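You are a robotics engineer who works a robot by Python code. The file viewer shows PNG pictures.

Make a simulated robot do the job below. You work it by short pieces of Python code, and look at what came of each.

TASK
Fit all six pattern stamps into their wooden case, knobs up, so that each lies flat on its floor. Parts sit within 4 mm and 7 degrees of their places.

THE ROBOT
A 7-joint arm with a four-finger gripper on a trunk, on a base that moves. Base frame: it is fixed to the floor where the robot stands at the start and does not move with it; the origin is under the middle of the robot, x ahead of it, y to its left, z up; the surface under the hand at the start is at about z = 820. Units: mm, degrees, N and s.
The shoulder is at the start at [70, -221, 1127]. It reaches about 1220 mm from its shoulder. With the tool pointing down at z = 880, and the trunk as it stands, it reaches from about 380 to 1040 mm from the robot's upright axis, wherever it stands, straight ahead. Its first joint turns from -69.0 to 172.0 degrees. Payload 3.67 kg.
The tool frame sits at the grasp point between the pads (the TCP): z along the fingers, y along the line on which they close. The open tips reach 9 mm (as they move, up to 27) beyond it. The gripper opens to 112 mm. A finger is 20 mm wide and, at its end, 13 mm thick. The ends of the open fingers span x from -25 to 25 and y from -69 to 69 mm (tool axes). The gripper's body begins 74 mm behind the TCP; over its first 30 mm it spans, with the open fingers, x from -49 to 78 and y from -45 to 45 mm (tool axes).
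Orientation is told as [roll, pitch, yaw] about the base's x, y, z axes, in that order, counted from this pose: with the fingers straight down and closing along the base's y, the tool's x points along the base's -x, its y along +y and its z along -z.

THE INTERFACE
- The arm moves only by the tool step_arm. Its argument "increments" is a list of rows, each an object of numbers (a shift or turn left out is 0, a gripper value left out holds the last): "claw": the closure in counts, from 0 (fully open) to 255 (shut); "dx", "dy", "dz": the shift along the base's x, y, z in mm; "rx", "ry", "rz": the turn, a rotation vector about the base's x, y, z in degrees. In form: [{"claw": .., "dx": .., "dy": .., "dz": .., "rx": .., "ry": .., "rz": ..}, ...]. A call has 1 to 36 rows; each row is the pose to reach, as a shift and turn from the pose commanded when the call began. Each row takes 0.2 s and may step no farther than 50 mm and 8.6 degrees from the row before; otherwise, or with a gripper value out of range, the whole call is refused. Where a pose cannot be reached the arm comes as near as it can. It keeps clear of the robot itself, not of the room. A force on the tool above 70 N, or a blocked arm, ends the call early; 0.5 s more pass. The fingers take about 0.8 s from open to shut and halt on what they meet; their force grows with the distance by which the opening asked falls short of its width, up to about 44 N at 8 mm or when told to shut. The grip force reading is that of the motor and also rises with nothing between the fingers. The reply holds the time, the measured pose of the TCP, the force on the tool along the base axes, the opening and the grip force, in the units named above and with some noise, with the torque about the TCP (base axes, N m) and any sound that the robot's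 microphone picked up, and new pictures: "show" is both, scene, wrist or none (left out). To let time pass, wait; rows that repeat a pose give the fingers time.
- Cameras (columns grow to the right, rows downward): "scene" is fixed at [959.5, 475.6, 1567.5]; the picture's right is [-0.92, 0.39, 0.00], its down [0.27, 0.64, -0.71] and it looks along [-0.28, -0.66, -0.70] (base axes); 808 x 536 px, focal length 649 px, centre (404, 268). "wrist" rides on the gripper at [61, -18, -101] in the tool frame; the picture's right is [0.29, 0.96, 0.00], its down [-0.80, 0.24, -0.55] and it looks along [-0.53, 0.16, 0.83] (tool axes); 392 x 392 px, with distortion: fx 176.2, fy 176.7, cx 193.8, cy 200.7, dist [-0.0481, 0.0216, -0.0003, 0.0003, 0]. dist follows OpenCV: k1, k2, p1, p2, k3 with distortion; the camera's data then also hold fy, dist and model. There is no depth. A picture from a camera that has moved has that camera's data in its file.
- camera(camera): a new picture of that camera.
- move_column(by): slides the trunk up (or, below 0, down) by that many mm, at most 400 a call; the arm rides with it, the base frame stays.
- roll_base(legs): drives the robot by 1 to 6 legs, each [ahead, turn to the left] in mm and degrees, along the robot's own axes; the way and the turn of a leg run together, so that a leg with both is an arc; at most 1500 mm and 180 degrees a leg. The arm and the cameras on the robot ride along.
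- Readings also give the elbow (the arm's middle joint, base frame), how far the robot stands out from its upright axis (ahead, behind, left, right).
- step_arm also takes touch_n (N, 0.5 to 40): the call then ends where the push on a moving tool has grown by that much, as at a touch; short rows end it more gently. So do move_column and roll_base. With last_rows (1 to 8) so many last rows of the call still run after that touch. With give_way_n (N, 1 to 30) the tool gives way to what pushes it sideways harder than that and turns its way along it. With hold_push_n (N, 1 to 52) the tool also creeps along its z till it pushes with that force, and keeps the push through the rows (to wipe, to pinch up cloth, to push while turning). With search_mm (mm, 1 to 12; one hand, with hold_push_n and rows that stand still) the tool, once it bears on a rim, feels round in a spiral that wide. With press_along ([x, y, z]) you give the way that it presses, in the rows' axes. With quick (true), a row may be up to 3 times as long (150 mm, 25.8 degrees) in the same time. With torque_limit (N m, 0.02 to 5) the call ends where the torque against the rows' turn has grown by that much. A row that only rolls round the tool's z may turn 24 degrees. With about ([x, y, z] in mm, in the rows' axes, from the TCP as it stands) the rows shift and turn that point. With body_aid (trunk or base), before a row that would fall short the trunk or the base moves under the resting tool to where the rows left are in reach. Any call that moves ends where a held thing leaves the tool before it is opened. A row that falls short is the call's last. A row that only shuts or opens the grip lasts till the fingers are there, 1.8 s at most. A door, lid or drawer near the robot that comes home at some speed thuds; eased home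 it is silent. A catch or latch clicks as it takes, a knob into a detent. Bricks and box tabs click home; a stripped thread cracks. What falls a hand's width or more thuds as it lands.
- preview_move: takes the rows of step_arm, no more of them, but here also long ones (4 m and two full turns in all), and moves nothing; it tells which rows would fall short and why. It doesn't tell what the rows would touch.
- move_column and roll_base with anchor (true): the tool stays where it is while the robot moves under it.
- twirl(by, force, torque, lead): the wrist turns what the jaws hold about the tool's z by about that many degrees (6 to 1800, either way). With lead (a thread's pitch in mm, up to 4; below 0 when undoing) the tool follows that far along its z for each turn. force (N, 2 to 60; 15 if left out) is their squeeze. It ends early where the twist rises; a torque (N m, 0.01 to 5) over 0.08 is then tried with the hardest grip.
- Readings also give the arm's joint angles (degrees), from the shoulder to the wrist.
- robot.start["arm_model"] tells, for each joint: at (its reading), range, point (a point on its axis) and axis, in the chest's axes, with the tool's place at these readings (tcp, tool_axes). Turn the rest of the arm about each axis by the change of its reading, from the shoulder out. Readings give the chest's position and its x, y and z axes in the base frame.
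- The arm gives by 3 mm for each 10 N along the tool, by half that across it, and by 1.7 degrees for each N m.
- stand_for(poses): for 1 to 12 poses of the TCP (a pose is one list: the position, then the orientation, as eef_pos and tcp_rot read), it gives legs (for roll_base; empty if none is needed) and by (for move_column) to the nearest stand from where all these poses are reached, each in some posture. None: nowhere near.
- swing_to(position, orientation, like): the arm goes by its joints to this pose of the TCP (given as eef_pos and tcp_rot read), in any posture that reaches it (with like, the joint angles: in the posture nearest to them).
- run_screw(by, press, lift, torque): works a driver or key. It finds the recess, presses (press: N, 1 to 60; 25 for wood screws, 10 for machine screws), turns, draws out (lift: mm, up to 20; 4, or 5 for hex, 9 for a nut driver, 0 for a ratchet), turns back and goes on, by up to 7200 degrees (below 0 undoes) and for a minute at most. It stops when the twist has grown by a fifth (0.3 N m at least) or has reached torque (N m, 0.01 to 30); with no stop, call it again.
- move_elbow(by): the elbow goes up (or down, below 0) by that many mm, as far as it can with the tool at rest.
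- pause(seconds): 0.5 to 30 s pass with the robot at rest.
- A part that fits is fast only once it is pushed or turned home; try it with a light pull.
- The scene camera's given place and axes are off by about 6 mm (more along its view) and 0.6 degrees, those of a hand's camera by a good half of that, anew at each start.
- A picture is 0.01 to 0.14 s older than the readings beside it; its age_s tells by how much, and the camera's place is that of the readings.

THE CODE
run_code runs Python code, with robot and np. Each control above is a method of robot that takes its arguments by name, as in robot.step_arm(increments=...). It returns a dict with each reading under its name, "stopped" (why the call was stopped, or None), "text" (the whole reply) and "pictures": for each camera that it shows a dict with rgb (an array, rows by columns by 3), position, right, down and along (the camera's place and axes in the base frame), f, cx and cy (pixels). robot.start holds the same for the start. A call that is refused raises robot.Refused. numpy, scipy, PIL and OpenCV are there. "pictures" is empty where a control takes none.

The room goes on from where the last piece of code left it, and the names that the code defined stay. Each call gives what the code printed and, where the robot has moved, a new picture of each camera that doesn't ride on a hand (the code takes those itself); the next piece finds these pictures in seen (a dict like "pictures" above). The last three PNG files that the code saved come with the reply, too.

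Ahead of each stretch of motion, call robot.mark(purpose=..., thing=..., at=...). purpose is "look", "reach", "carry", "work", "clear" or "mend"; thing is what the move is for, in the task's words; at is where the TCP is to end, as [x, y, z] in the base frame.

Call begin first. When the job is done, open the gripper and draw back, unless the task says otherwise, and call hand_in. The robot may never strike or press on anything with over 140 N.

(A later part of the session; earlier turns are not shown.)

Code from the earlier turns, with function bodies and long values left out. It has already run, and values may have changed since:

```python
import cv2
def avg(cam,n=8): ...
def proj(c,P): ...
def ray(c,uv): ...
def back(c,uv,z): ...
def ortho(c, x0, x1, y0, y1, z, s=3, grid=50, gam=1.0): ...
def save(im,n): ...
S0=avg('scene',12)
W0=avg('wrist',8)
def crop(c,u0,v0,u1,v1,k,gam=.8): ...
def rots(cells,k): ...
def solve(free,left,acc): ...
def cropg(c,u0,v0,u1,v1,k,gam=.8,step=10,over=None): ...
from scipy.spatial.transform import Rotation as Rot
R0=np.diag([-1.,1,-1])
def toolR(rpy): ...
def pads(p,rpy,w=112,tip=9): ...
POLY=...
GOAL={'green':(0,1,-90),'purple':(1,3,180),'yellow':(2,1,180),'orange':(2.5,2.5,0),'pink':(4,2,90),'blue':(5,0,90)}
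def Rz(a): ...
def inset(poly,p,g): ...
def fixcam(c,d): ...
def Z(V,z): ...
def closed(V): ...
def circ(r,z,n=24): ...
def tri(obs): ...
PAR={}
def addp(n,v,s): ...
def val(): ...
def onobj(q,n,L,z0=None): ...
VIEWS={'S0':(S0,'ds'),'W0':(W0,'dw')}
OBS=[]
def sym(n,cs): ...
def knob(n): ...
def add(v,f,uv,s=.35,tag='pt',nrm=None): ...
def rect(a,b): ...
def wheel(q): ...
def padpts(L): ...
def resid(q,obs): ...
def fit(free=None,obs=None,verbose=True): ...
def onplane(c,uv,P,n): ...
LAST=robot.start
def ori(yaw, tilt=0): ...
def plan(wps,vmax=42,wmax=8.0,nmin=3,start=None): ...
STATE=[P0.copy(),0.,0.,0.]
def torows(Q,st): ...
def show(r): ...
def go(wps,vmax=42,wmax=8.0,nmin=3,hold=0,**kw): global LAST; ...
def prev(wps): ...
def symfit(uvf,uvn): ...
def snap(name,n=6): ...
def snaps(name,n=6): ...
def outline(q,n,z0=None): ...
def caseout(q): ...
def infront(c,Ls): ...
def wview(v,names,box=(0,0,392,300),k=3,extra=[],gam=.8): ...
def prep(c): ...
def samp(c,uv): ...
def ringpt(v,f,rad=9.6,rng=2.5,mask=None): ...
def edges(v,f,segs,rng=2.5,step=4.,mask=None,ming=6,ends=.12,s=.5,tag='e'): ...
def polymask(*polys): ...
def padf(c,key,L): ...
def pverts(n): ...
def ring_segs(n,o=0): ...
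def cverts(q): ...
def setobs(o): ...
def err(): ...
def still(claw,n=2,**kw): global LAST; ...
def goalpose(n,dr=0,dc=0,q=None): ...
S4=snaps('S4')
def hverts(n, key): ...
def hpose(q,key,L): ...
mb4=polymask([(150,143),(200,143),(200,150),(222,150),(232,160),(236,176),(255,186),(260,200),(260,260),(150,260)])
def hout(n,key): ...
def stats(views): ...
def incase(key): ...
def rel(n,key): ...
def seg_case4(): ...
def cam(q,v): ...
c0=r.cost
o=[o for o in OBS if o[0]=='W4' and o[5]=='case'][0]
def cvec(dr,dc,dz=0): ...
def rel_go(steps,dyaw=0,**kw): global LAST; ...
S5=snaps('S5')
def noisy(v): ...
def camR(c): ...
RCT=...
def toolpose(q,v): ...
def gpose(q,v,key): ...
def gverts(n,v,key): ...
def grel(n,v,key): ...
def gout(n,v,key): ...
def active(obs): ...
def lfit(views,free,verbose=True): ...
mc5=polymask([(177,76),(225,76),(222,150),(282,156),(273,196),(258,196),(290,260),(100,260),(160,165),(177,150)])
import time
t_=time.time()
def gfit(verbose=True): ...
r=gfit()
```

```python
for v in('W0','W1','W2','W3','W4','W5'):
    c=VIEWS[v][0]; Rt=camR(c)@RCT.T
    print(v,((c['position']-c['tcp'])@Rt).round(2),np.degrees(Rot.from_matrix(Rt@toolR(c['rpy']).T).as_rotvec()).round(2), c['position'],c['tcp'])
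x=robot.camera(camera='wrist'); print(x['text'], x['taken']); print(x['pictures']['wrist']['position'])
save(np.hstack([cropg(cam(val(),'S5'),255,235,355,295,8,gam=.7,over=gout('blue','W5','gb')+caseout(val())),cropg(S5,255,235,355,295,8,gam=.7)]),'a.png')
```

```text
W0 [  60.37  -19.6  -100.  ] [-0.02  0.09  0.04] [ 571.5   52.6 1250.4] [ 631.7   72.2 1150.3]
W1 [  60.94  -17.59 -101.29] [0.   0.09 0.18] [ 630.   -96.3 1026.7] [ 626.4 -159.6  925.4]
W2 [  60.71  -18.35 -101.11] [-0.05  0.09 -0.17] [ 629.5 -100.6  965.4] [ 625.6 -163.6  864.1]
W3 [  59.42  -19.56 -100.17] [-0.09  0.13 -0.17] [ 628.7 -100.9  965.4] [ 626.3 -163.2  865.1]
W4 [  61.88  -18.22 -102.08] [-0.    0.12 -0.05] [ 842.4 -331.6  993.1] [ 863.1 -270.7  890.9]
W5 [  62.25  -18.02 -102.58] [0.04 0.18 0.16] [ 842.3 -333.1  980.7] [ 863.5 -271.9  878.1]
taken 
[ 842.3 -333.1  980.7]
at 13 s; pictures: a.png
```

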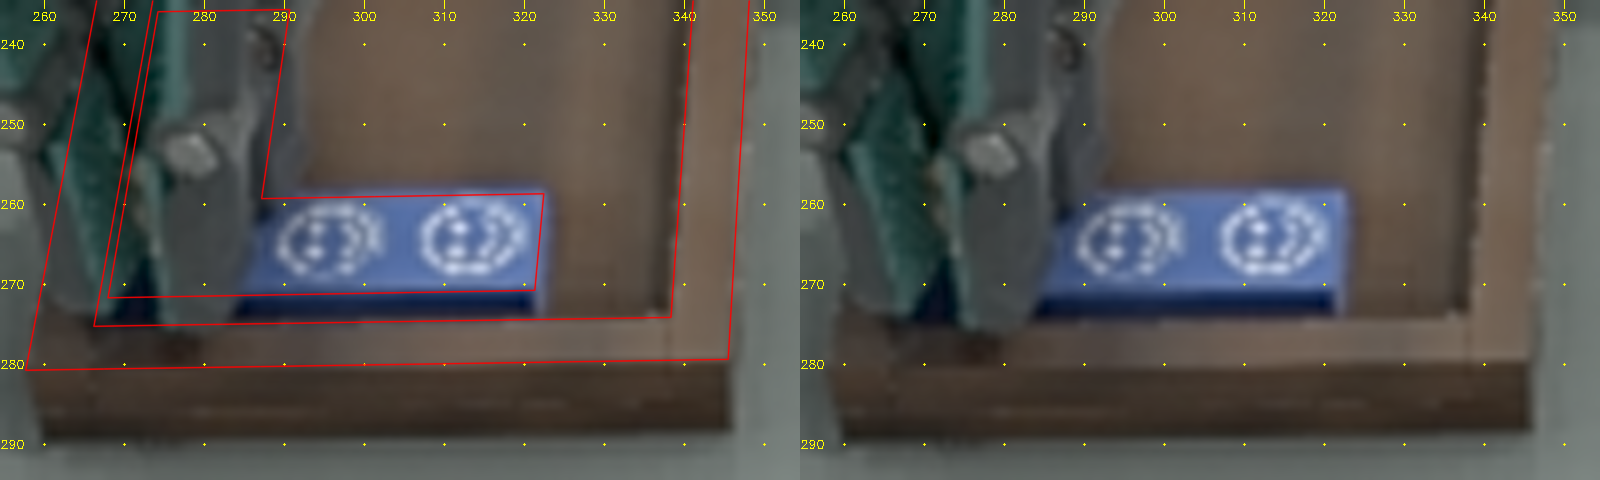

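```python
MNT=np.array([61,-18.4,-101.2])
def settcp(c):
    Rt=camR(c)@RCT.T; c['tcp']=c['position']-Rt@MNT; c['rpy']=Rot.from_matrix(Rt@R0).as_euler('xyz',degrees=True); return c
for v in('W0','W1','W2','W3','W4','W5'): c=settcp(VIEWS[v][0]); print(v,c['tcp'].round(2),c['rpy'].round(2))
P0=W0['tcp'].copy()
def snap(name,n=6):
    c=settcp(avg('wrist',n)); VIEWS[name]=(c,'dw'); noisy(name); c['width']=LAST['width']; c['cmd']=np.r_[STATE[0],STATE[1],STATE[2]]
    print(name,'tcp',c['tcp'].round(2),c['rpy'].round(2),'cmd',c['cmd'].round(2)); return c
def noisy(v): addp('n'+v,np.zeros(6),[.4,.4,.4,.1,.1,.1])
for v in('W0','W1','W2','W3','W4','W5'): PAR['n'+v][2]=np.array([.4,.4,.4,.1,.1,.1])
PAR['gb'][0]=np.array([0,0,-43,0,0,104.2]); PAR['gb'][1][2]=-43; PAR['gb'][2][2]=2
for it in range(3):
    for v in('W3','W4','W5'): setobs(edges(v,gverts('blue',v,'gb'),ring_segs(6),mask=mb4,rng=2.5-.5*it,tag='held',step=6))
    setobs(edges('S4',gverts('blue','W4','gb'),[(0,1,.45,1),(1,2),(2,3,0,.85)],rng=1.8,tag='held',step=2))
    setobs(edges('S5',gverts('blue','W5','gb'),[(0,1,.45,1),(1,2),(2,3,0,.85)],rng=1.8,tag='held',step=2))
    setobs(edges('W5',cverts,seg_case4(),mask=mc5,rng=1.8,tag='case',s=.6,ming=4,step=6))
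    setobs(edges('W5',cverts,[(1,2,.83,1),(5,6,.72,1)],rng=1.8,tag='near',s=.4,ming=4,step=2))
    setobs(edges('W4',cverts,[(1,2,.88,1),(5,6,.72,1)],rng=1.8,tag='near',s=.4,ming=4,step=2))
    if it==0: lfit(['W3','W4','W5','S4','S5'],['gb','nW3','nW4','nW5'],False)
    else: r=gfit(it==2)
for v in('W4','W5'): print(v,grel('blue',v,'gb'))
t,Rm=gpose(val(),'W3','gb'); print('at grasp',t,np.degrees(Rm[:2,2]))
stats(['W3','W4','W5','S4','S5'])
print(STATE)
```

```text
W0 [ 632.33   71.   1149.1 ] [-0.02  0.09  0.04]
W1 [ 627.14 -159.94  925.49] [   0.22    0.08 -109.72]
W2 [ 625.54 -163.89  864.01] [  -0.17    0.13 -110.17]
W3 [ 624.67 -164.28  864.07] [  -0.19    0.07 -110.17]
W4 [ 862.44 -271.31  891.79] [ 0.19  0.17 54.45]
W5 [ 862.46 -272.7   879.48] [ 0.17  0.07 54.46]
ds [-1.36  1.06  1.18 -0.49 -0.12 -0.21] +- [1.42 1.6  1.56 0.09 0.08 0.08]
dw [-0.45  1.18 -7.96  0.03 -0.39  0.08] +- [0.32 0.68 0.99 0.08 0.08 0.09]
zt [821.15] +- [1.16]
h [12.35] +- [0.2]
p [27.96] +- [0.05]
g [0.46] +- [0.04]
hk [19.86] +- [0.29]
blue [ 624.38 -165.29   -5.29] +- [0.23 0.28 0.15]
pink [993.07 -70.4   82.01] +- [0.56 0.59 0.31]
yellow [948.31  28.52  57.15] +- [0.6  0.51 0.27]
orange [ 853.23 -132.19   20.74] +- [0.37 0.39 0.45]
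green [ 927.55 -370.79   53.64] +- [0.45 0.5  0.17]
purple [ 682.16 -775.49    3.97] +- [1.15 1.71 1.86]
case [ 801.21 -320.44   68.56] +- [0.32 0.37 0.1 ]
ci [83.98 56.3 ] +- [0.22 0.09]
cw [11.67] +- [0.05]
ch [21.25] +- [0.23]
cf [9.79] +- [0.29]
cb [0.55 0.37] +- [0.22 0.13]
wheel [696.8   50.56  -6.65  36.92   0.71  11.93] +- [0.36 0.32 0.19 0.13 0.5  0.6 ]
pad [56.71  9.48] +- [0.39 1.16]
pad36 [18.37 26.62] +- [0.41 1.23]
nW0 [-0.05 -0.21  0.12  0.05  0.02 -0.01] +- [0.32 0.32 0.37 0.08 0.08 0.07]
nW1 [ 0.02  0.18 -0.07  0.02  0.01 -0.06] +- [0.27 0.28 0.3  0.08 0.08 0.06]
nW2 [ 0.05 -0.24  0.7  -0.   -0.04 -0.02] +- [0.27 0.28 0.3  0.1  0.1  0.09]
nW3 [0. 0. 0. 0. 0. 0.] +- [0.4 0.4 0.4 0.1 0.1 0.1]
nW4 [-0.34  0.03 -0.25 -0.04 -0.07  0.08] +- [0.28 0.29 0.24 0.07 0.08 0.06]
nW5 [ 0.25  0.1  -0.45  0.03 -0.04 -0.03] +- [0.28 0.29 0.25 0.08 0.09 0.07]
gb [  0.31   0.3  -43.57  -0.12  -0.02 104.29] +- [0.28 0.25 1.15 0.29 0.32 0.13]
W4 {'d': array([-1.62,  3.56, 17.02]), 'yaw': np.float64(0.26), 'up': array([ 0.14, -0.02])}
W5 {'d': array([-2.51,  2.52,  4.52]), 'yaw': np.float64(0.16), 'up': array([-0.01, -0.03])}
at grasp [ 624.72884648 -164.57408924  820.50134337] [ 0.27598792 -0.14806506]
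W4 pt 4 med 0.52 n>0.7 1 [0.5 1.2 0.5 0.5]
W4 pt 6 med 0.37 n>0.7 0 [ 0.2 -0.6  0.1  0.4  0.4 -0.4]
W4 green 61 med 0.19 n>0.7 1 
W4 blk 4 med 0.61 n>0.7 2 [0.2 0.9 1.7 0.4]
W4 case 201 med 0.12 n>0.7 8 
W3 held 38 med 0.21 n>0.7 0 
W4 held 38 med 0.11 n>0.7 0 
W5 held 38 med 0.2 n>0.7 1 
S4 held 31 med 0.5 n>0.7 10 
S5 held 32 med 0.2 n>0.7 7 
W5 case 252 med 0.1 n>0.7 10 
W5 near 27 med 0.1 n>0.7 0 
W4 near 23 med 0.1 n>0.7 0 
[array([ 862.49247335, -270.94106761,  879.5       ]), np.float64(54.31216210615369), np.float64(0.0), np.float64(238.0)]
at 13 s; pictures: none, as the robot has not moved
```

```python
r=rel_go([(1.5,-1.6,-1.5),(2.8,-3.0,-2.5),(2.9,-3.1,-3.5),(2.9,-3.1,-4.3),(2.9,-3.1,-5),(2.9,-3.1,-5.7),(2.9,-3.1,-6.3)],dyaw=-.15,touch_n=3)
W6=snap('W6'); S6=snaps('S6')
def relview(n,v,key,segs,mcase,mheld,free=None,extra=None):
    for it in range(2):
        setobs(edges(v,gverts(n,v,key),ring_segs(len(POLY[n])),mask=mheld,rng=2.5-it,tag='held',step=6))
        setobs(edges(v,cverts,segs,mask=mcase,rng=2.5-it,tag='case',s=.6,ming=4,step=6))
        lfit([v],['n'+v]+(free or []),False)
    print(v,grel(n,v,key),'n',PAR['n'+v][0].round(2)); stats([v])
relview('blue','W6','gb',[(0,1,0,.45),(2,3),(4,5),(6,7),(10,11),(1,2,.8,1),(5,6,.75,1),(18,19),(17,18),(22,23)],mc5,mb4)
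save(wview('W6',['case'],(130,0,330,220),5,gam=.7,extra=gout('blue','W6','gb')),'a.png')
```

```text
t: 13.7
eef_pos: [866.7, -269.8, 877.2]
tcp_rot: [0.1, 0.0, 54.3]
contact_force: [0.0, 0.2, -0.2]
ft_torque: [0.01, -0.01, 0.0]
width: 11.7
grasp_force: 18.8

stopped stopped in row 3: the force on the tool changed by as much as was asked; the commanded pose now lies on the row's line, as far along as the tool got
W6 tcp [ 866.57 -270.85  876.67] [ 0.16  0.08 54.37] cmd [ 866.7  -269.8   877.2    54.16    0.  ]
W6 {'d': array([-0.01, -0.11,  2.34]), 'yaw': np.float64(0.21), 'up': array([ 0.02, -0.09])} n [-0.44 -0.38  0.19  0.04  0.03  0.12]
W6 held 38 med 0.2 n>0.7 0 
W6 case 275 med 0.1 n>0.7 5
at 14 s; pictures: scene, a.png
```

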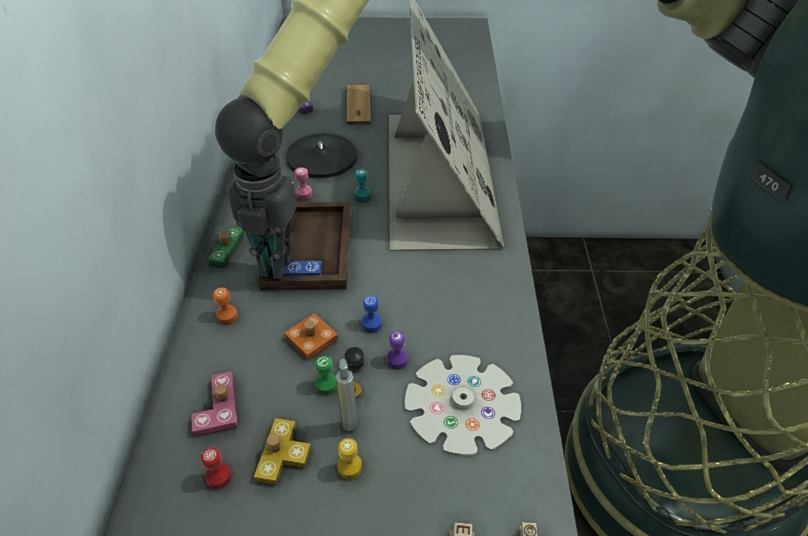

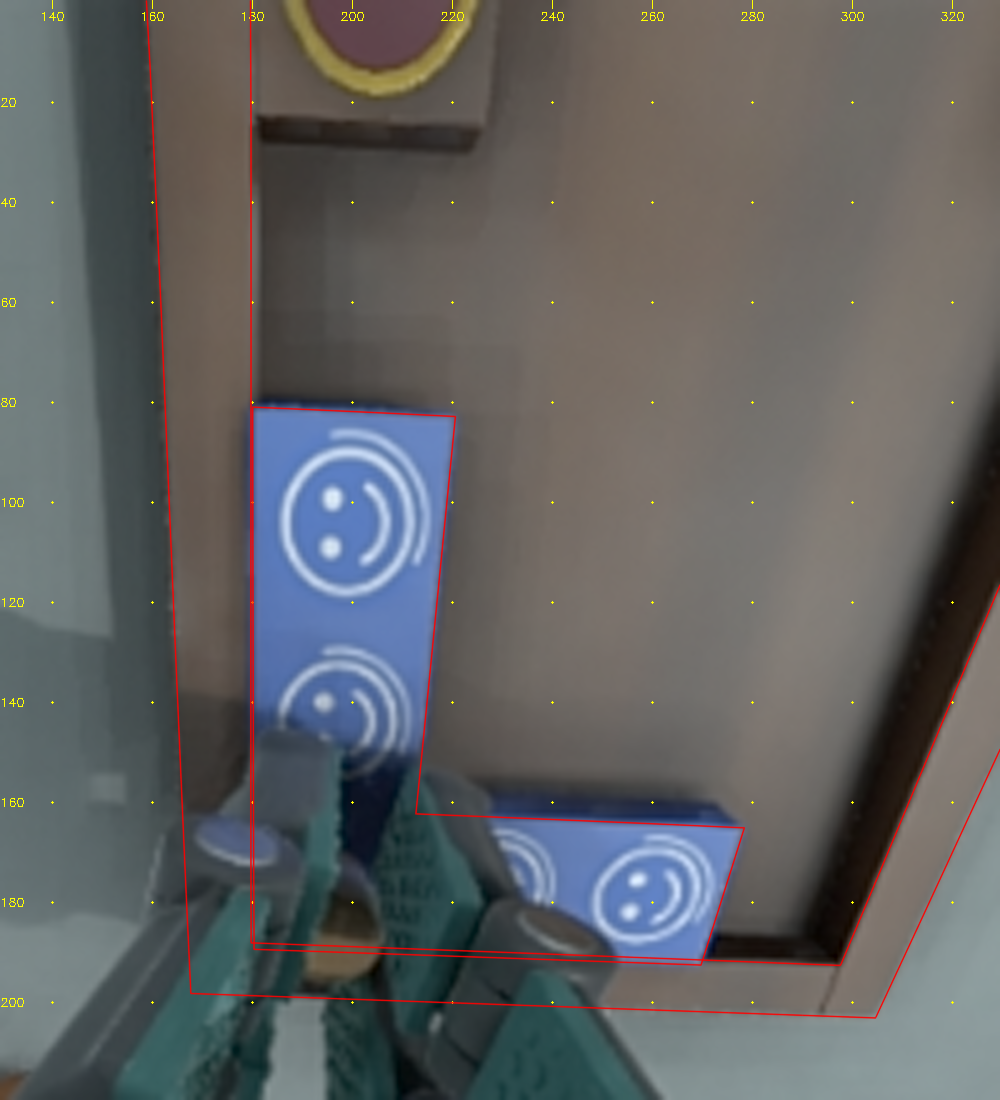

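```python
def shift(a,b,box):
    u0,v0,u1,v1=box; A=np.float32(a['rgb'][v0:v1,u0:u1].mean(2)); B=np.float32(b['rgb'][v0:v1,u0:u1].mean(2))
    M=np.eye(2,3,dtype=np.float32); cc,M=cv2.findTransformECC(A,B,M,cv2.MOTION_TRANSLATION,(3,100,1e-6),None,3); return M[:,2].round(2),round(cc,3)
for s_ in (S4,S5,S6): print(shift(S0,s_,(328,262,356,295)),shift(S0,s_,(325,196,356,220)),shift(S0,s_,(420,365,500,440)))
save(np.hstack([cropg(S5,255,235,355,295,8,gam=.7),cropg(S6,255,235,355,295,8,gam=.7)]),'a.png')
```

```text
(array([-0.19, -0.45], dtype=float32), 0.93) (array([-0.02,  0.03], dtype=float32), 0.999) (array([-0.  ,  0.01], dtype=float32), 0.999)
(array([-0.18, -0.43], dtype=float32), 0.932) (array([0.01, 0.05], dtype=float32), 0.999) (array([-0.  ,  0.01], dtype=float32), 0.999)
(array([-0.14, -0.44], dtype=float32), 0.94) (array([-0.02,  0.05], dtype=float32), 0.999) (array([0.  , 0.01], dtype=float32), 0.999)
at 14 s; pictures: a.png
```

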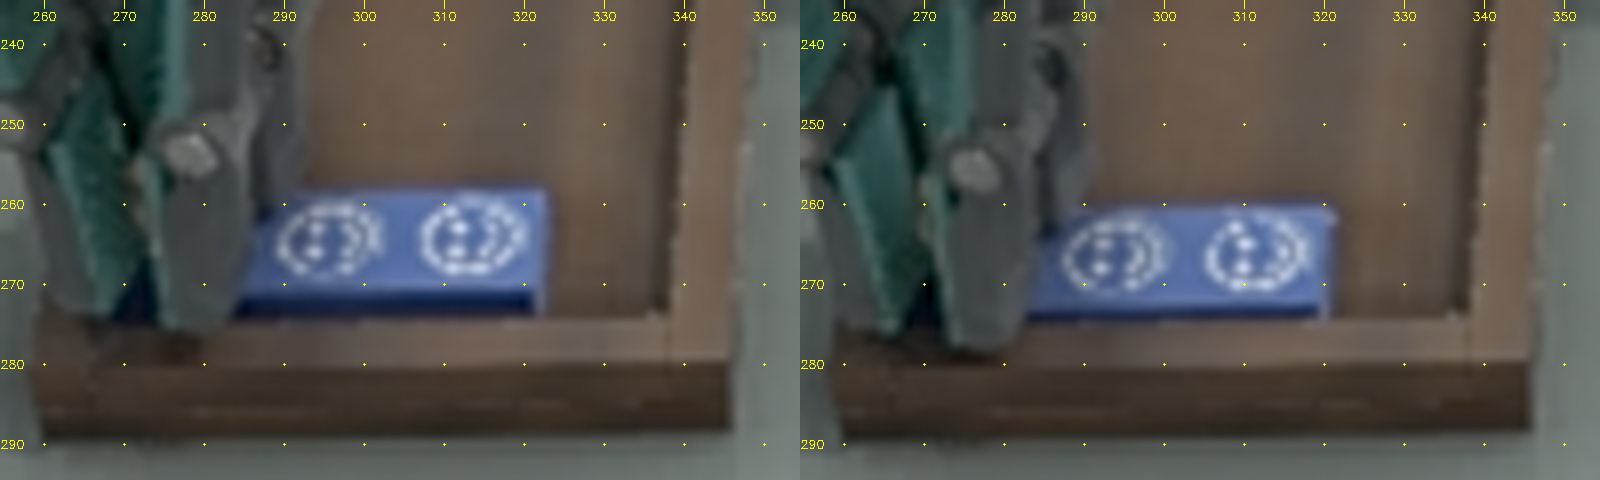

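```python
r=rel_go([(0,0,-1),(0,0,-2),(0,0,-2.7),(0,0,-3.4),(0,0,-4)],touch_n=4)
W7=snap('W7'); S7=snaps('S7')
seg6=[(0,1,0,.45),(2,3),(4,5),(6,7),(10,11),(1,2,.8,1),(5,6,.75,1),(18,19),(17,18),(22,23)]
relview('blue','W7','gb',seg6,mc5,mb4)
save(np.hstack([wview('W7',['case'],(160,0,320,220),4,gam=.7,extra=gout('blue','W7','gb')),np.vstack([cropg(S6,255,240,355,295,8,gam=.7),cropg(S7,255,240,355,295,8,gam=.7)])]),'a.png')
```

```text
t: 15.0
eef_pos: [866.6, -269.3, 876.9]
tcp_rot: [0.1, 0.0, 54.5]
contact_force: [0.0, 0.7, 1.2]
ft_torque: [0.01, -0.01, 0.0]
width: 11.7
grasp_force: 18.5

stopped stopped in row 4: the force on the tool changed by as much as was asked; the commanded pose now lies on the row's line, as far along as the tool got
W7 tcp [ 866.54 -270.44  876.29] [ 0.13  0.05 54.38] cmd [ 866.6  -269.3   876.9    54.16    0.  ]
W7 {'d': array([0.39, 0.09, 1.94]), 'yaw': np.float64(0.23), 'up': array([ 0.01, -0.06])} n [-0.48 -0.34  0.17  0.03  0.04  0.12]
W7 held 38 med 0.2 n>0.7 0 
W7 case 288 med 0.1 n>0.7 2
at 15 s; pictures: scene, a.png
```

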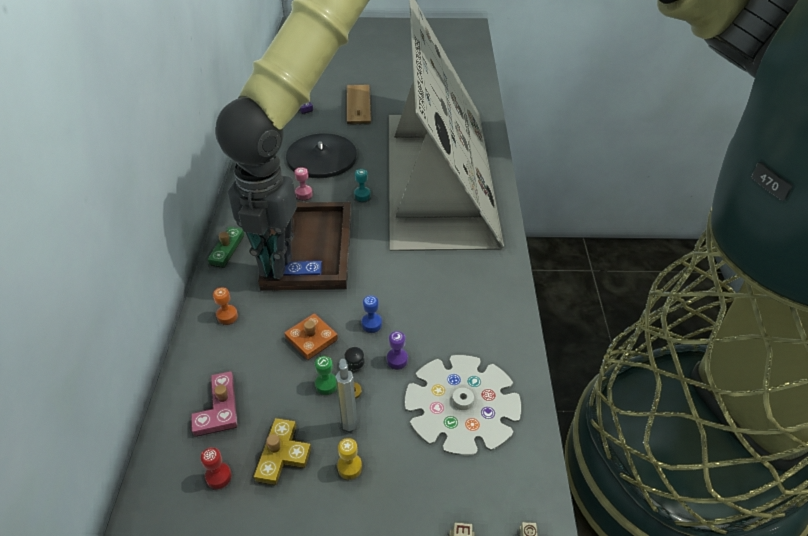

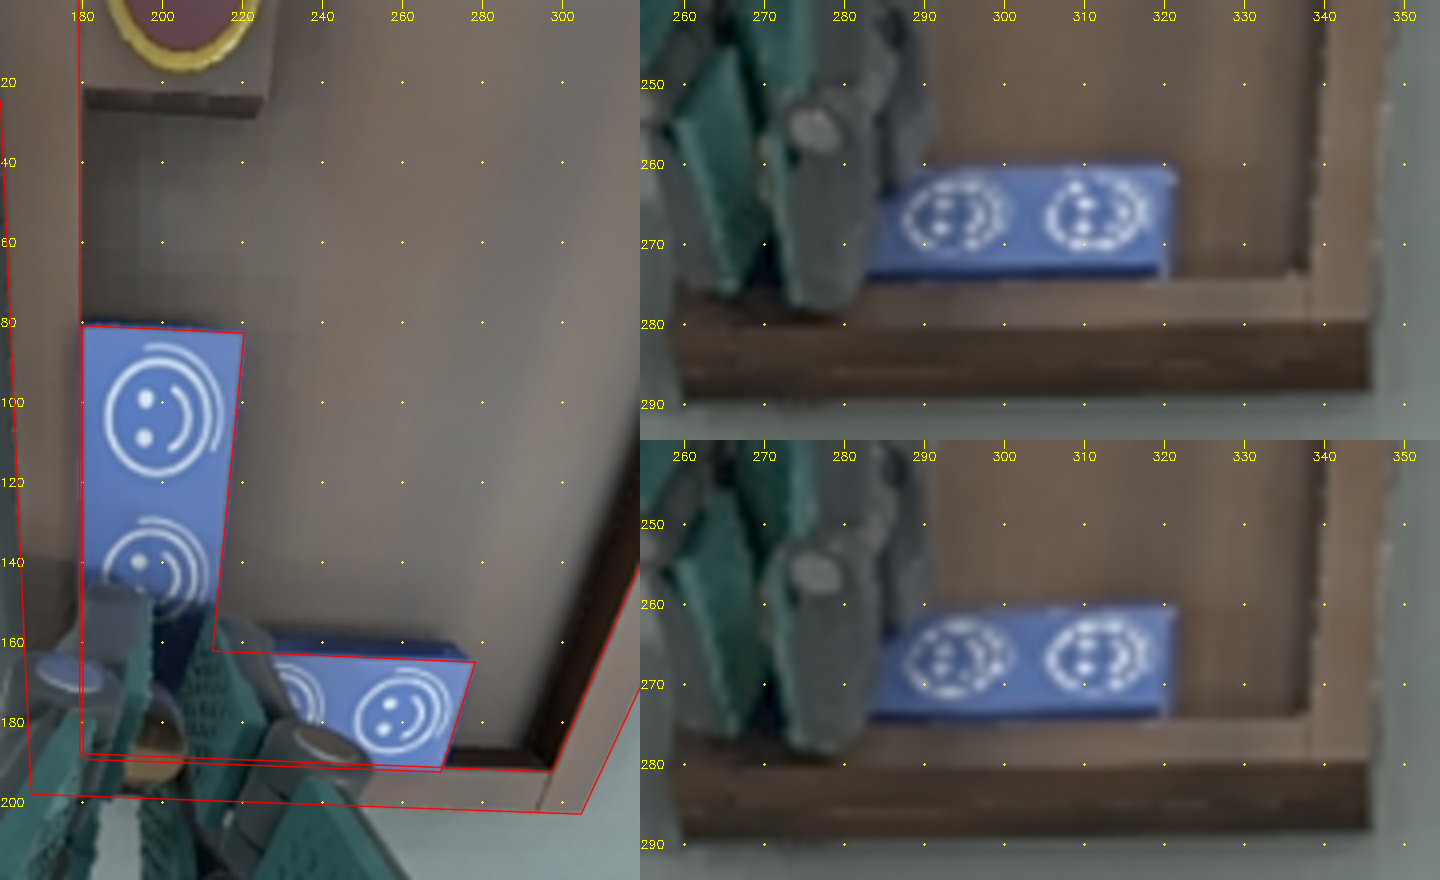

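```python
STATE[0]=W7['tcp'].copy(); PAR['cf'][0]=np.array([11.7]); PAR['cf'][1]=np.array([11.7])
robot.mark(purpose='clear',thing='blue pattern stamp',at=[866,-270,915])
p0=STATE[0].copy(); y0=STATE[1]
r=still(200,2)
q=val(); tgt=np.r_[q['yellow'][:2],864.]
robot.mark(purpose='reach',thing='yellow pattern stamp',at=tgt.round(1).tolist())
r=go([(p0+[0,0,22],y0,0,198),(p0+[12,45,52],y0-2,0,194),(tgt+[-14,-45,62],42,0,190),(tgt+[0,0,26],40,0,190),(tgt,40,0,190)],hold=1)
W8=snap('W8'); S8=snaps('S8')
save(wview('W8',['yellow','pink','orange','case'],(0,0,392,280),3),'a.png'); save(cropg(S8,250,190,360,300,9,gam=.7),'b.png')
```

```text
t: 15.8
eef_pos: [866.5, -270.4, 875.7]
tcp_rot: [0.2, 0.1, 54.0]
contact_force: [0.5, 0.0, 0.4]
mean force: [0.1, -0.04, 0.56]
ft_torque: [0.01, 0.01, 0.01]
width: 23.5
grasp_force: 0.1
joint angles: [123.6, 22.6, 23.7, 82.8, -41.8, -52.7, -30.2]
elbow: [491.8, -408.4, 1368.4]
joints allow a turn about the tool's z of: [260.0, -150.0]
trunk travel left (down, up): [-575.0, 265.0]
robot x, y, heading: [-1.1, -1.6, -0.0]
stands out: [934.0, 280.0, 300.0, 499.0]
chest position: [0.5, -0.3, 1125.9]
chest axes: [[1.0, 0.0, -0.0003], [0.0, 1.0, 0.0004], [0.0003, -0.0004, 1.0]]
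13 rows
t: 18.7
eef_pos: [948.0, 29.9, 864.1]
tcp_rot: [0.0, 0.4, 40.0]
contact_force: [-0.2, -0.3, -0.5]
ft_torque: [0.0, 0.01, 0.02]
width: 28.2
grasp_force: 0.1
joint angles: [111.9, -3.4, 29.1, 56.7, -29.6, -61.5, -9.9]
elbow: [562.6, -172.3, 1289.1]
joints allow a turn about the tool's z of: [200.0, -170.0]
trunk travel left (down, up): [-575.0, 265.0]
robot x, y, heading: [-1.1, -1.6, -0.0]
stands out: [1015.0, 280.0, 300.0, 300.0]
chest position: [-0.2, -0.3, 1125.8]
chest axes: [[1.0, 0.0002, -0.0003], [-0.0002, 1.0, 0.0003], [0.0003, -0.0003, 1.0]]
W8 tcp [948.95  28.66 865.57] [ 0.03  0.32 39.98] cmd [948.31  28.52 864.    40.     0.  ]
at 19 s; pictures: scene, a.png, b.png
```

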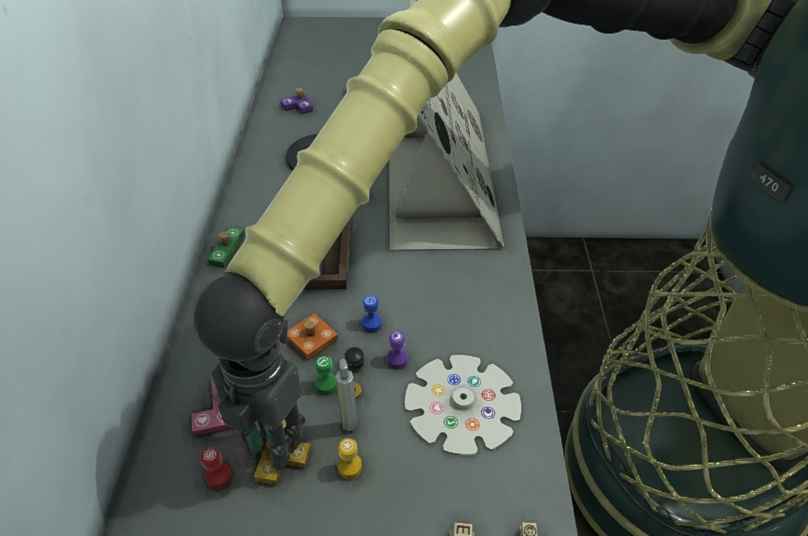

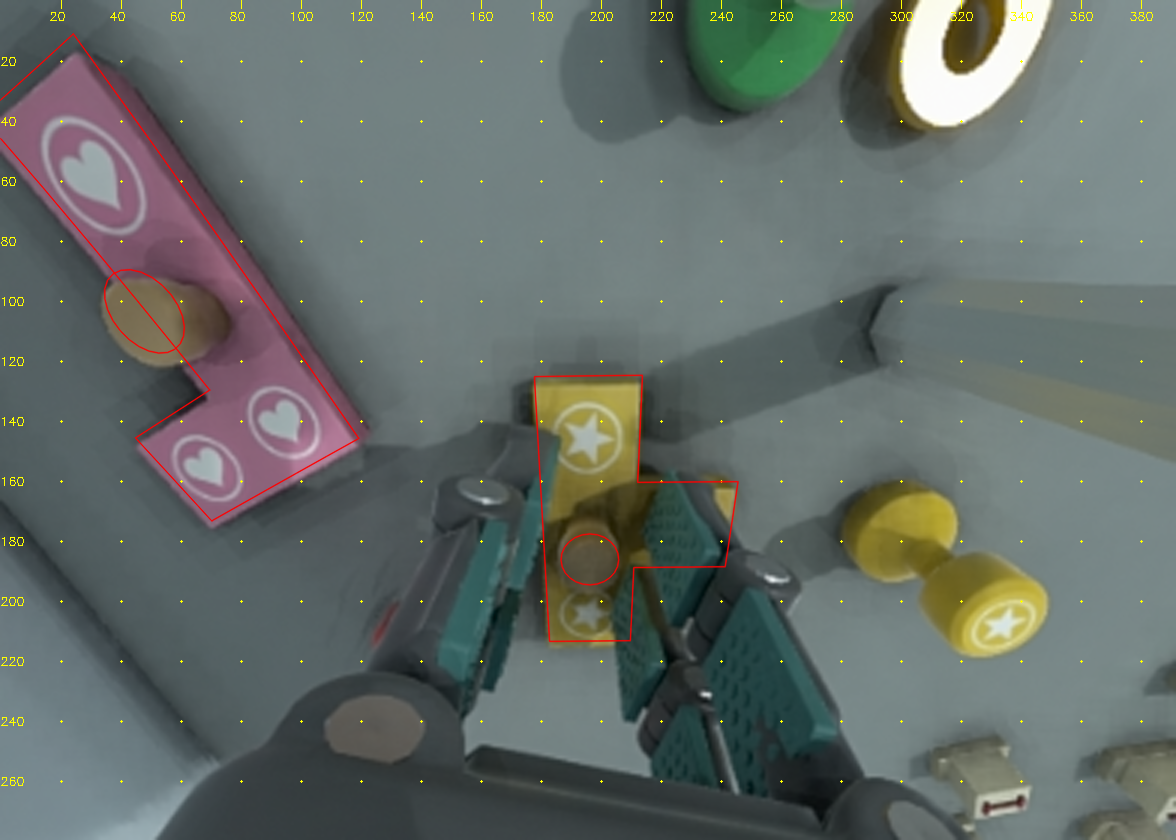

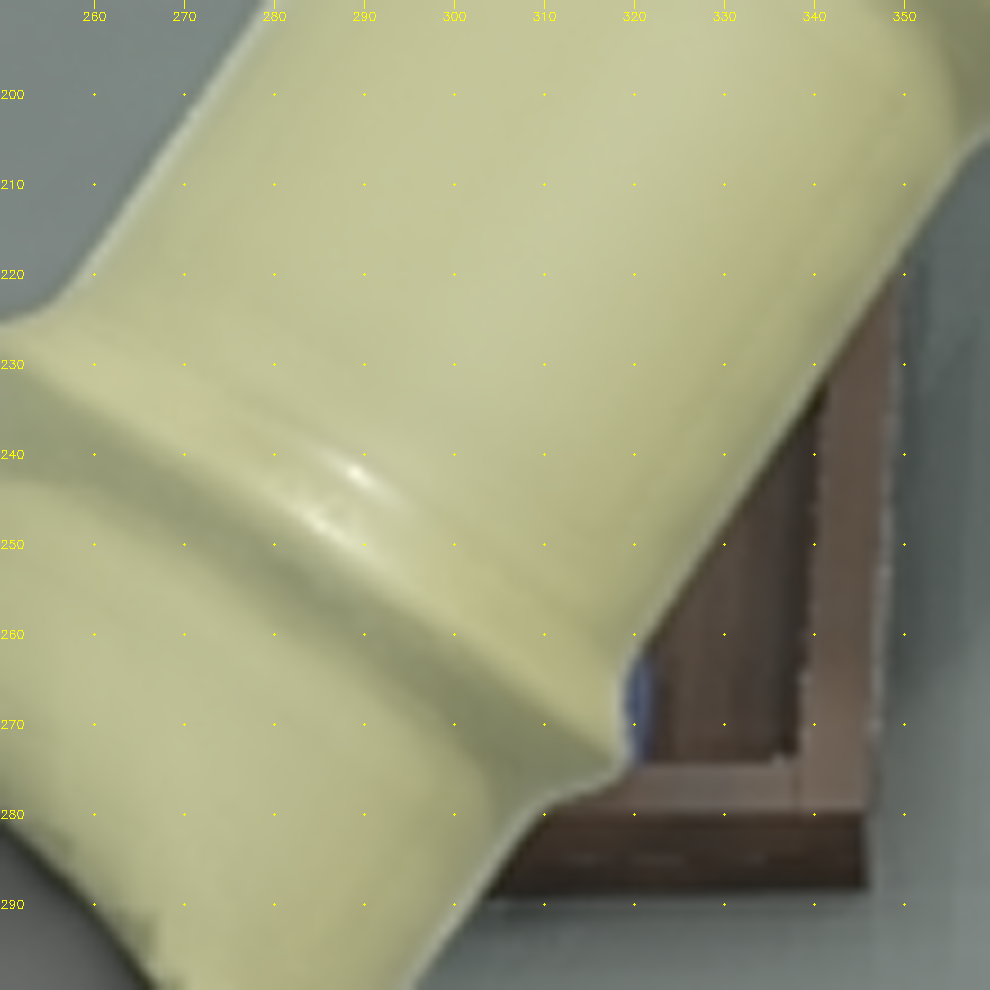

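```python
add('W8',sym('pink',[(-1,0),(1,0),(1,-1)]),[(30.5,57.5),(94,140),(68,155.3)],1.0,'rough')
add('W8',sym('yellow',[(-1,0),(1,0)]),[(195,145.3),(194.3,204.3)],1.0,'rough')
lfit(['W8'],['nW8','pink','yellow'],False)
PAR['nW8'][2]=np.array([.6,.6,1.,.15,.15,.15])
OBS[:]=[o for o in OBS if o[5]!='rough']
m8y=polymask([(150,140),(188,142),(186,160),(183,200),(178,225),(150,230)],[(214,152),(232,152),(240,168),(262,186),(262,240),(203,240),(204,188),(212,178)],[(185,170),(208,170),(208,196),(185,196)])
m8p=polymask([(30,88),(60,88),(80,100),(78,118),(50,125),(30,110)])
for it in range(3):
    setobs(edges('W8',pverts('yellow'),ring_segs(8),mask=m8y,rng=2.5-.4*it,tag='yellow'))
    setobs(edges('W8',pverts('pink'),ring_segs(6),mask=m8p,rng=2.5-.4*it,tag='pink',step=6))
    if it==0: lfit(['W8'],['nW8','pink','yellow'],False)
    else: r=gfit(it==2)
stats(['W8'])
q=val(); t,Rm=toolpose(q,'W8'); print('knob in tool',(np.r_[q['yellow'][:2],q['zt'][0]]-t)@Rm)
save(wview('W8',['yellow','pink'],(0,0,280,240),4),'a.png')
```

```text
ds [-2.61  1.15 -0.83 -0.49 -0.05 -0.21] +- [1.19 1.48 1.33 0.08 0.07 0.06]
dw [-0.69  1.11 -8.28  0.04 -0.33  0.11] +- [0.29 0.66 0.97 0.06 0.07 0.08]
zt [821.1] +- [1.15]
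h [12.45] +- [0.2]
p [27.98] +- [0.05]
g [0.47] +- [0.03]
hk [19.86] +- [0.29]
blue [ 624.37 -165.06   -5.28] +- [0.21 0.26 0.14]
pink [993.86 -70.1   81.97] +- [0.43 0.45 0.17]
yellow [949.    28.98  57.07] +- [0.44 0.4  0.22]
orange [ 853.66 -131.95   20.71] +- [0.31 0.34 0.45]
green [ 927.85 -370.89   53.65] +- [0.39 0.4  0.16]
purple [ 681.81 -776.02    3.99] +- [1.   1.56 1.86]
case [ 801.35 -320.55   68.49] +- [0.27 0.32 0.08]
ci [84.13 56.41] +- [0.2  0.08]
cw [11.69] +- [0.04]
ch [21.3] +- [0.22]
cf [9.68] +- [0.28]
cb [0.43 0.46] +- [0.21 0.1 ]
wheel [696.95  50.91  -6.68  37.01   0.45  11.93] +- [0.3  0.3  0.19 0.12 0.48 0.6 ]
pad [56.85  9.37] +- [0.38 1.16]
pad36 [18.41 26.75] +- [0.41 1.22]
nW0 [-0.01 -0.05  0.28  0.04 -0.04 -0.01] +- [0.31 0.31 0.36 0.07 0.08 0.06]
nW1 [ 0.03  0.12 -0.12  0.04  0.03 -0.07] +- [0.27 0.28 0.29 0.08 0.08 0.06]
nW2 [ 0.09 -0.26  0.59 -0.   -0.03 -0.03] +- [0.27 0.28 0.29 0.1  0.1  0.09]
nW3 [-0. -0.  0.  0.  0. -0.] +- [0.4 0.4 0.4 0.1 0.1 0.1]
nW4 [-0.05  0.28 -0.3  -0.08 -0.09  0.05] +- [0.21 0.22 0.2  0.07 0.07 0.05]
nW5 [ 0.54  0.31 -0.53  0.   -0.05 -0.06] +- [0.21 0.22 0.21 0.07 0.09 0.06]
gb [  0.08   0.16 -43.7   -0.    -0.09 104.25] +- [0.25 0.23 1.14 0.26 0.31 0.11]
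nW6 [-0.12 -0.16  0.11  0.02  0.02  0.08] +- [0.21 0.22 0.22 0.08 0.09 0.06]
nW7 [-0.16 -0.13  0.09  0.01  0.03  0.08] +- [0.21 0.22 0.22 0.08 0.09 0.06]
nW8 [-0.6  -0.82 -0.34  0.05  0.11 -0.12] +- [0.43 0.39 0.34 0.12 0.13 0.1 ]
W8 yellow 23 med 0.1 n>0.7 0 
W8 pink 58 med 0.11 n>0.7 0 
knob in tool [  1.51495049   0.35750588 -44.12047968]
at 19 s; pictures: a.png
```

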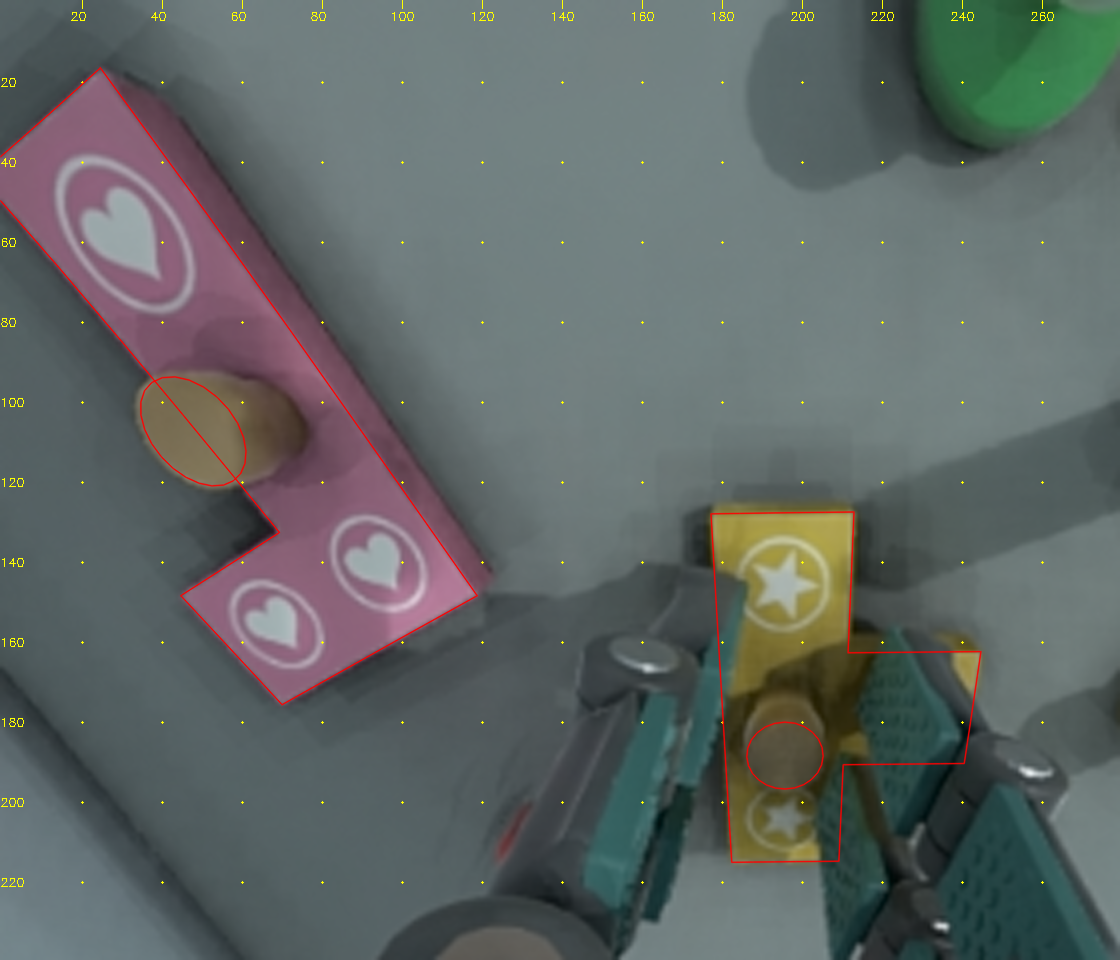

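```python
def closeon(n,v,ztgt=-43.7):
    global LAST
    q=val(); t,Rm=toolpose(q,v); d=np.r_[q[n][:2],q['zt'][0]]-t-Rm@np.array([.1,.15,ztgt]); print('shift',d.round(2))
    Q=np.array([np.r_[STATE[0]+d,STATE[1],STATE[2],c] for c in (int(STATE[3])+8,215,238,238)])
    r=robot.step_arm(increments=torows(Q,STATE)); LAST=r; STATE[0]=STATE[0]+d; STATE[3]=238
    print(r['text'].split('joint angles')[0])
closeon('yellow','W8')
W9=snap('W9')
addp('gy',[.1,.15,-43.7,0,0,17.1],[.4,.4,.5,.4,.4,2])
mh=polymask([(150,143),(200,143),(200,150),(222,150),(232,160),(236,176),(255,186),(260,200),(260,260),(150,260)])
for it in range(2):
    setobs(edges('W9',gverts('yellow','W9','gy'),ring_segs(8),mask=mh,rng=2.5-it,tag='held',step=3)); lfit(['W9'],['gy'],it==1)
save(wview('W9',[],(140,100,280,240),7,extra=gout('yellow','W9','gy')),'a.png')
```

```text
shift [ 0.95  1.07 -0.43]
t: 19.8
eef_pos: [947.9, 29.9, 864.6]
tcp_rot: [0.0, 0.2, 39.9]
contact_force: [0.2, -0.6, 0.3]
mean force: [0.11, -0.33, 0.5]
ft_torque: [-0.02, -0.03, -0.01]
width: 11.6
grasp_force: 16.7

W9 tcp [948.42  29.21 864.81] [-0.1   0.24 39.86] cmd [949.26  29.58 863.57  40.     0.  ]
gy [  0.08   0.17 -43.8   -0.14  -0.02  17.88] +- [0.16 0.17 0.39 0.36 0.38 0.25]
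at 20 s; pictures: scene, a.png
```

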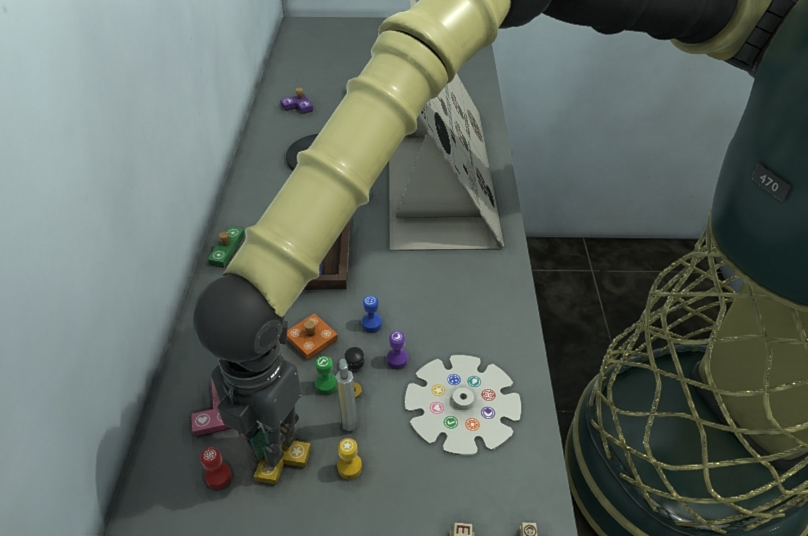

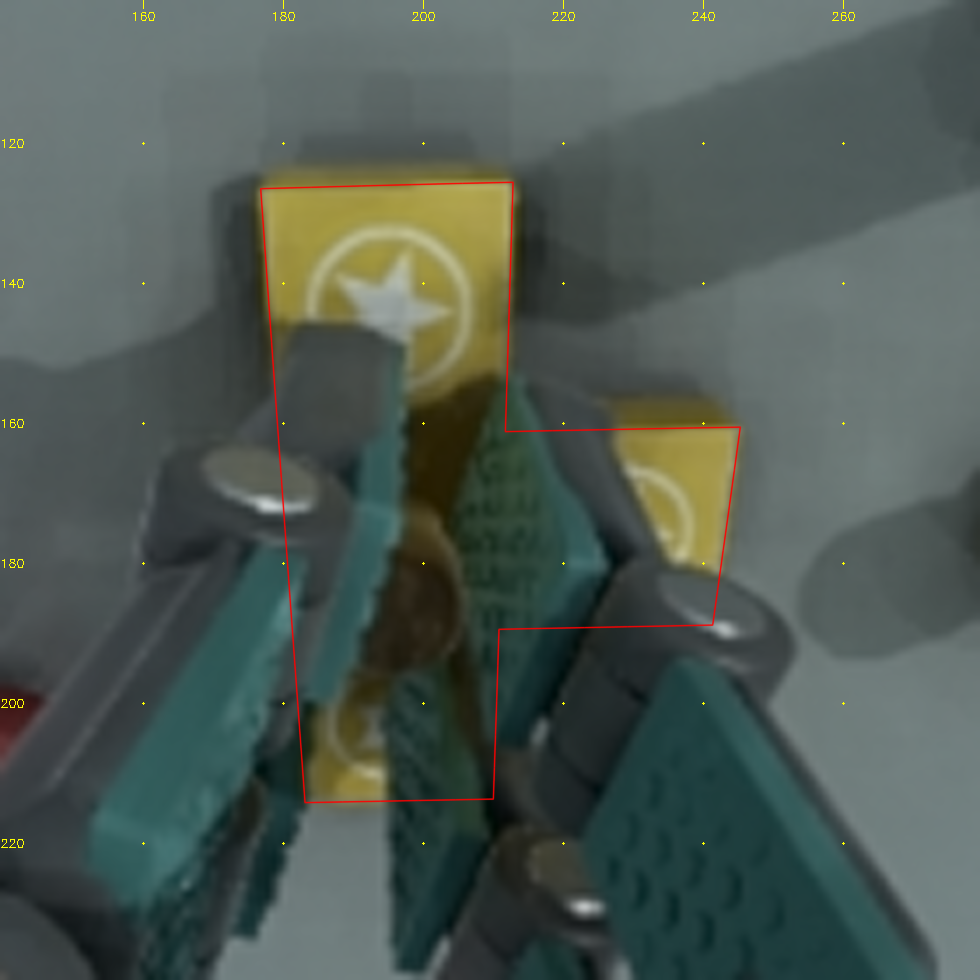

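```python
xy,th=goalpose('yellow',0,2); yaw2=th-val()['gy'][5]-360; print(xy,yaw2)
robot.mark(purpose='carry',thing='yellow pattern stamp',at=[float(xy[0]),float(xy[1]),876.5])
p0=STATE[0].copy()
r=go([(p0+[0,-1,35],40,0,238),([940,-25,935],25,0,238),([885,-170,940],-45,0,238),(np.r_[xy+[8,20],922],yaw2+10,0,238),(np.r_[xy,894],yaw2,0,238)],hold=1)
W10=snap('W10'); S10=snaps('S10')
addp('blueC',np.r_[goalpose('blue',.3,0)[0],158.7],[1,1,1])
ZC=12.3
def cpverts(n):
    def f(q):
        V=inset(POLY[n],q['p'][0],q['g'][0]); return onobj(q,n+'C',np.vstack([Z(V,q['h'][0]),Z(V,0)]),q['zt'][0]+q['zc'][0])
    return f
addp('zc',12.3,.4)
def cpout(n):
    q=val(); V=cpverts(n)(q); k=len(V)//2
    return [np.vstack([np.linspace(a,b,6) for a,b in zip(V[:k],np.roll(V[:k],-1,0))]),closed(onobj(q,n+'C',circ(7.5,q['h'][0]+q['hk'][0]),q['zt'][0]+q['zc'][0]))]
def blkout(): V=cverts(val()); return [V[16:20]]
save(wview('W10',['case'],(60,0,392,260),4,gam=.7,extra=gout('yellow','W10','gy')+cpout('blue')+blkout()),'a.png'); save(cropg(S10,250,190,360,300,9,gam=.7),'b.png')
```

```text
[ 807.3762995 -337.963944 ] -129.39557674652414
25 rows
t: 25.1
eef_pos: [808.4, -337.3, 895.8]
tcp_rot: [-0.2, -0.1, -129.1]
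contact_force: [-0.1, 0.1, -0.9]
ft_torque: [0.02, 0.01, 0.03]
width: 11.6
grasp_force: 16.1
joint angles: [132.4, 0.6, -12.2, 92.1, 13.0, -41.7, 110.6]
elbow: [478.3, -232.5, 1450.9]
joints allow a turn about the tool's z of: [90.0, -340.0]
trunk travel left (down, up): [-575.0, 265.0]
robot x, y, heading: [-1.1, -1.6, -0.0]
stands out: [875.0, 280.0, 300.0, 396.0]
chest position: [-0.8, 0.5, 1127.1]
chest axes: [[1.0, 0.0, -0.0003], [0.0, 1.0, 0.0001], [0.0003, -0.0001, 1.0]]
W10 tcp [ 807.88 -339.38  894.94] [  -0.16   -0.09 -129.11] cmd [ 807.38 -337.96  894.   -129.4     0.  ]
at 25 s; pictures: scene, a.png, b.png
```

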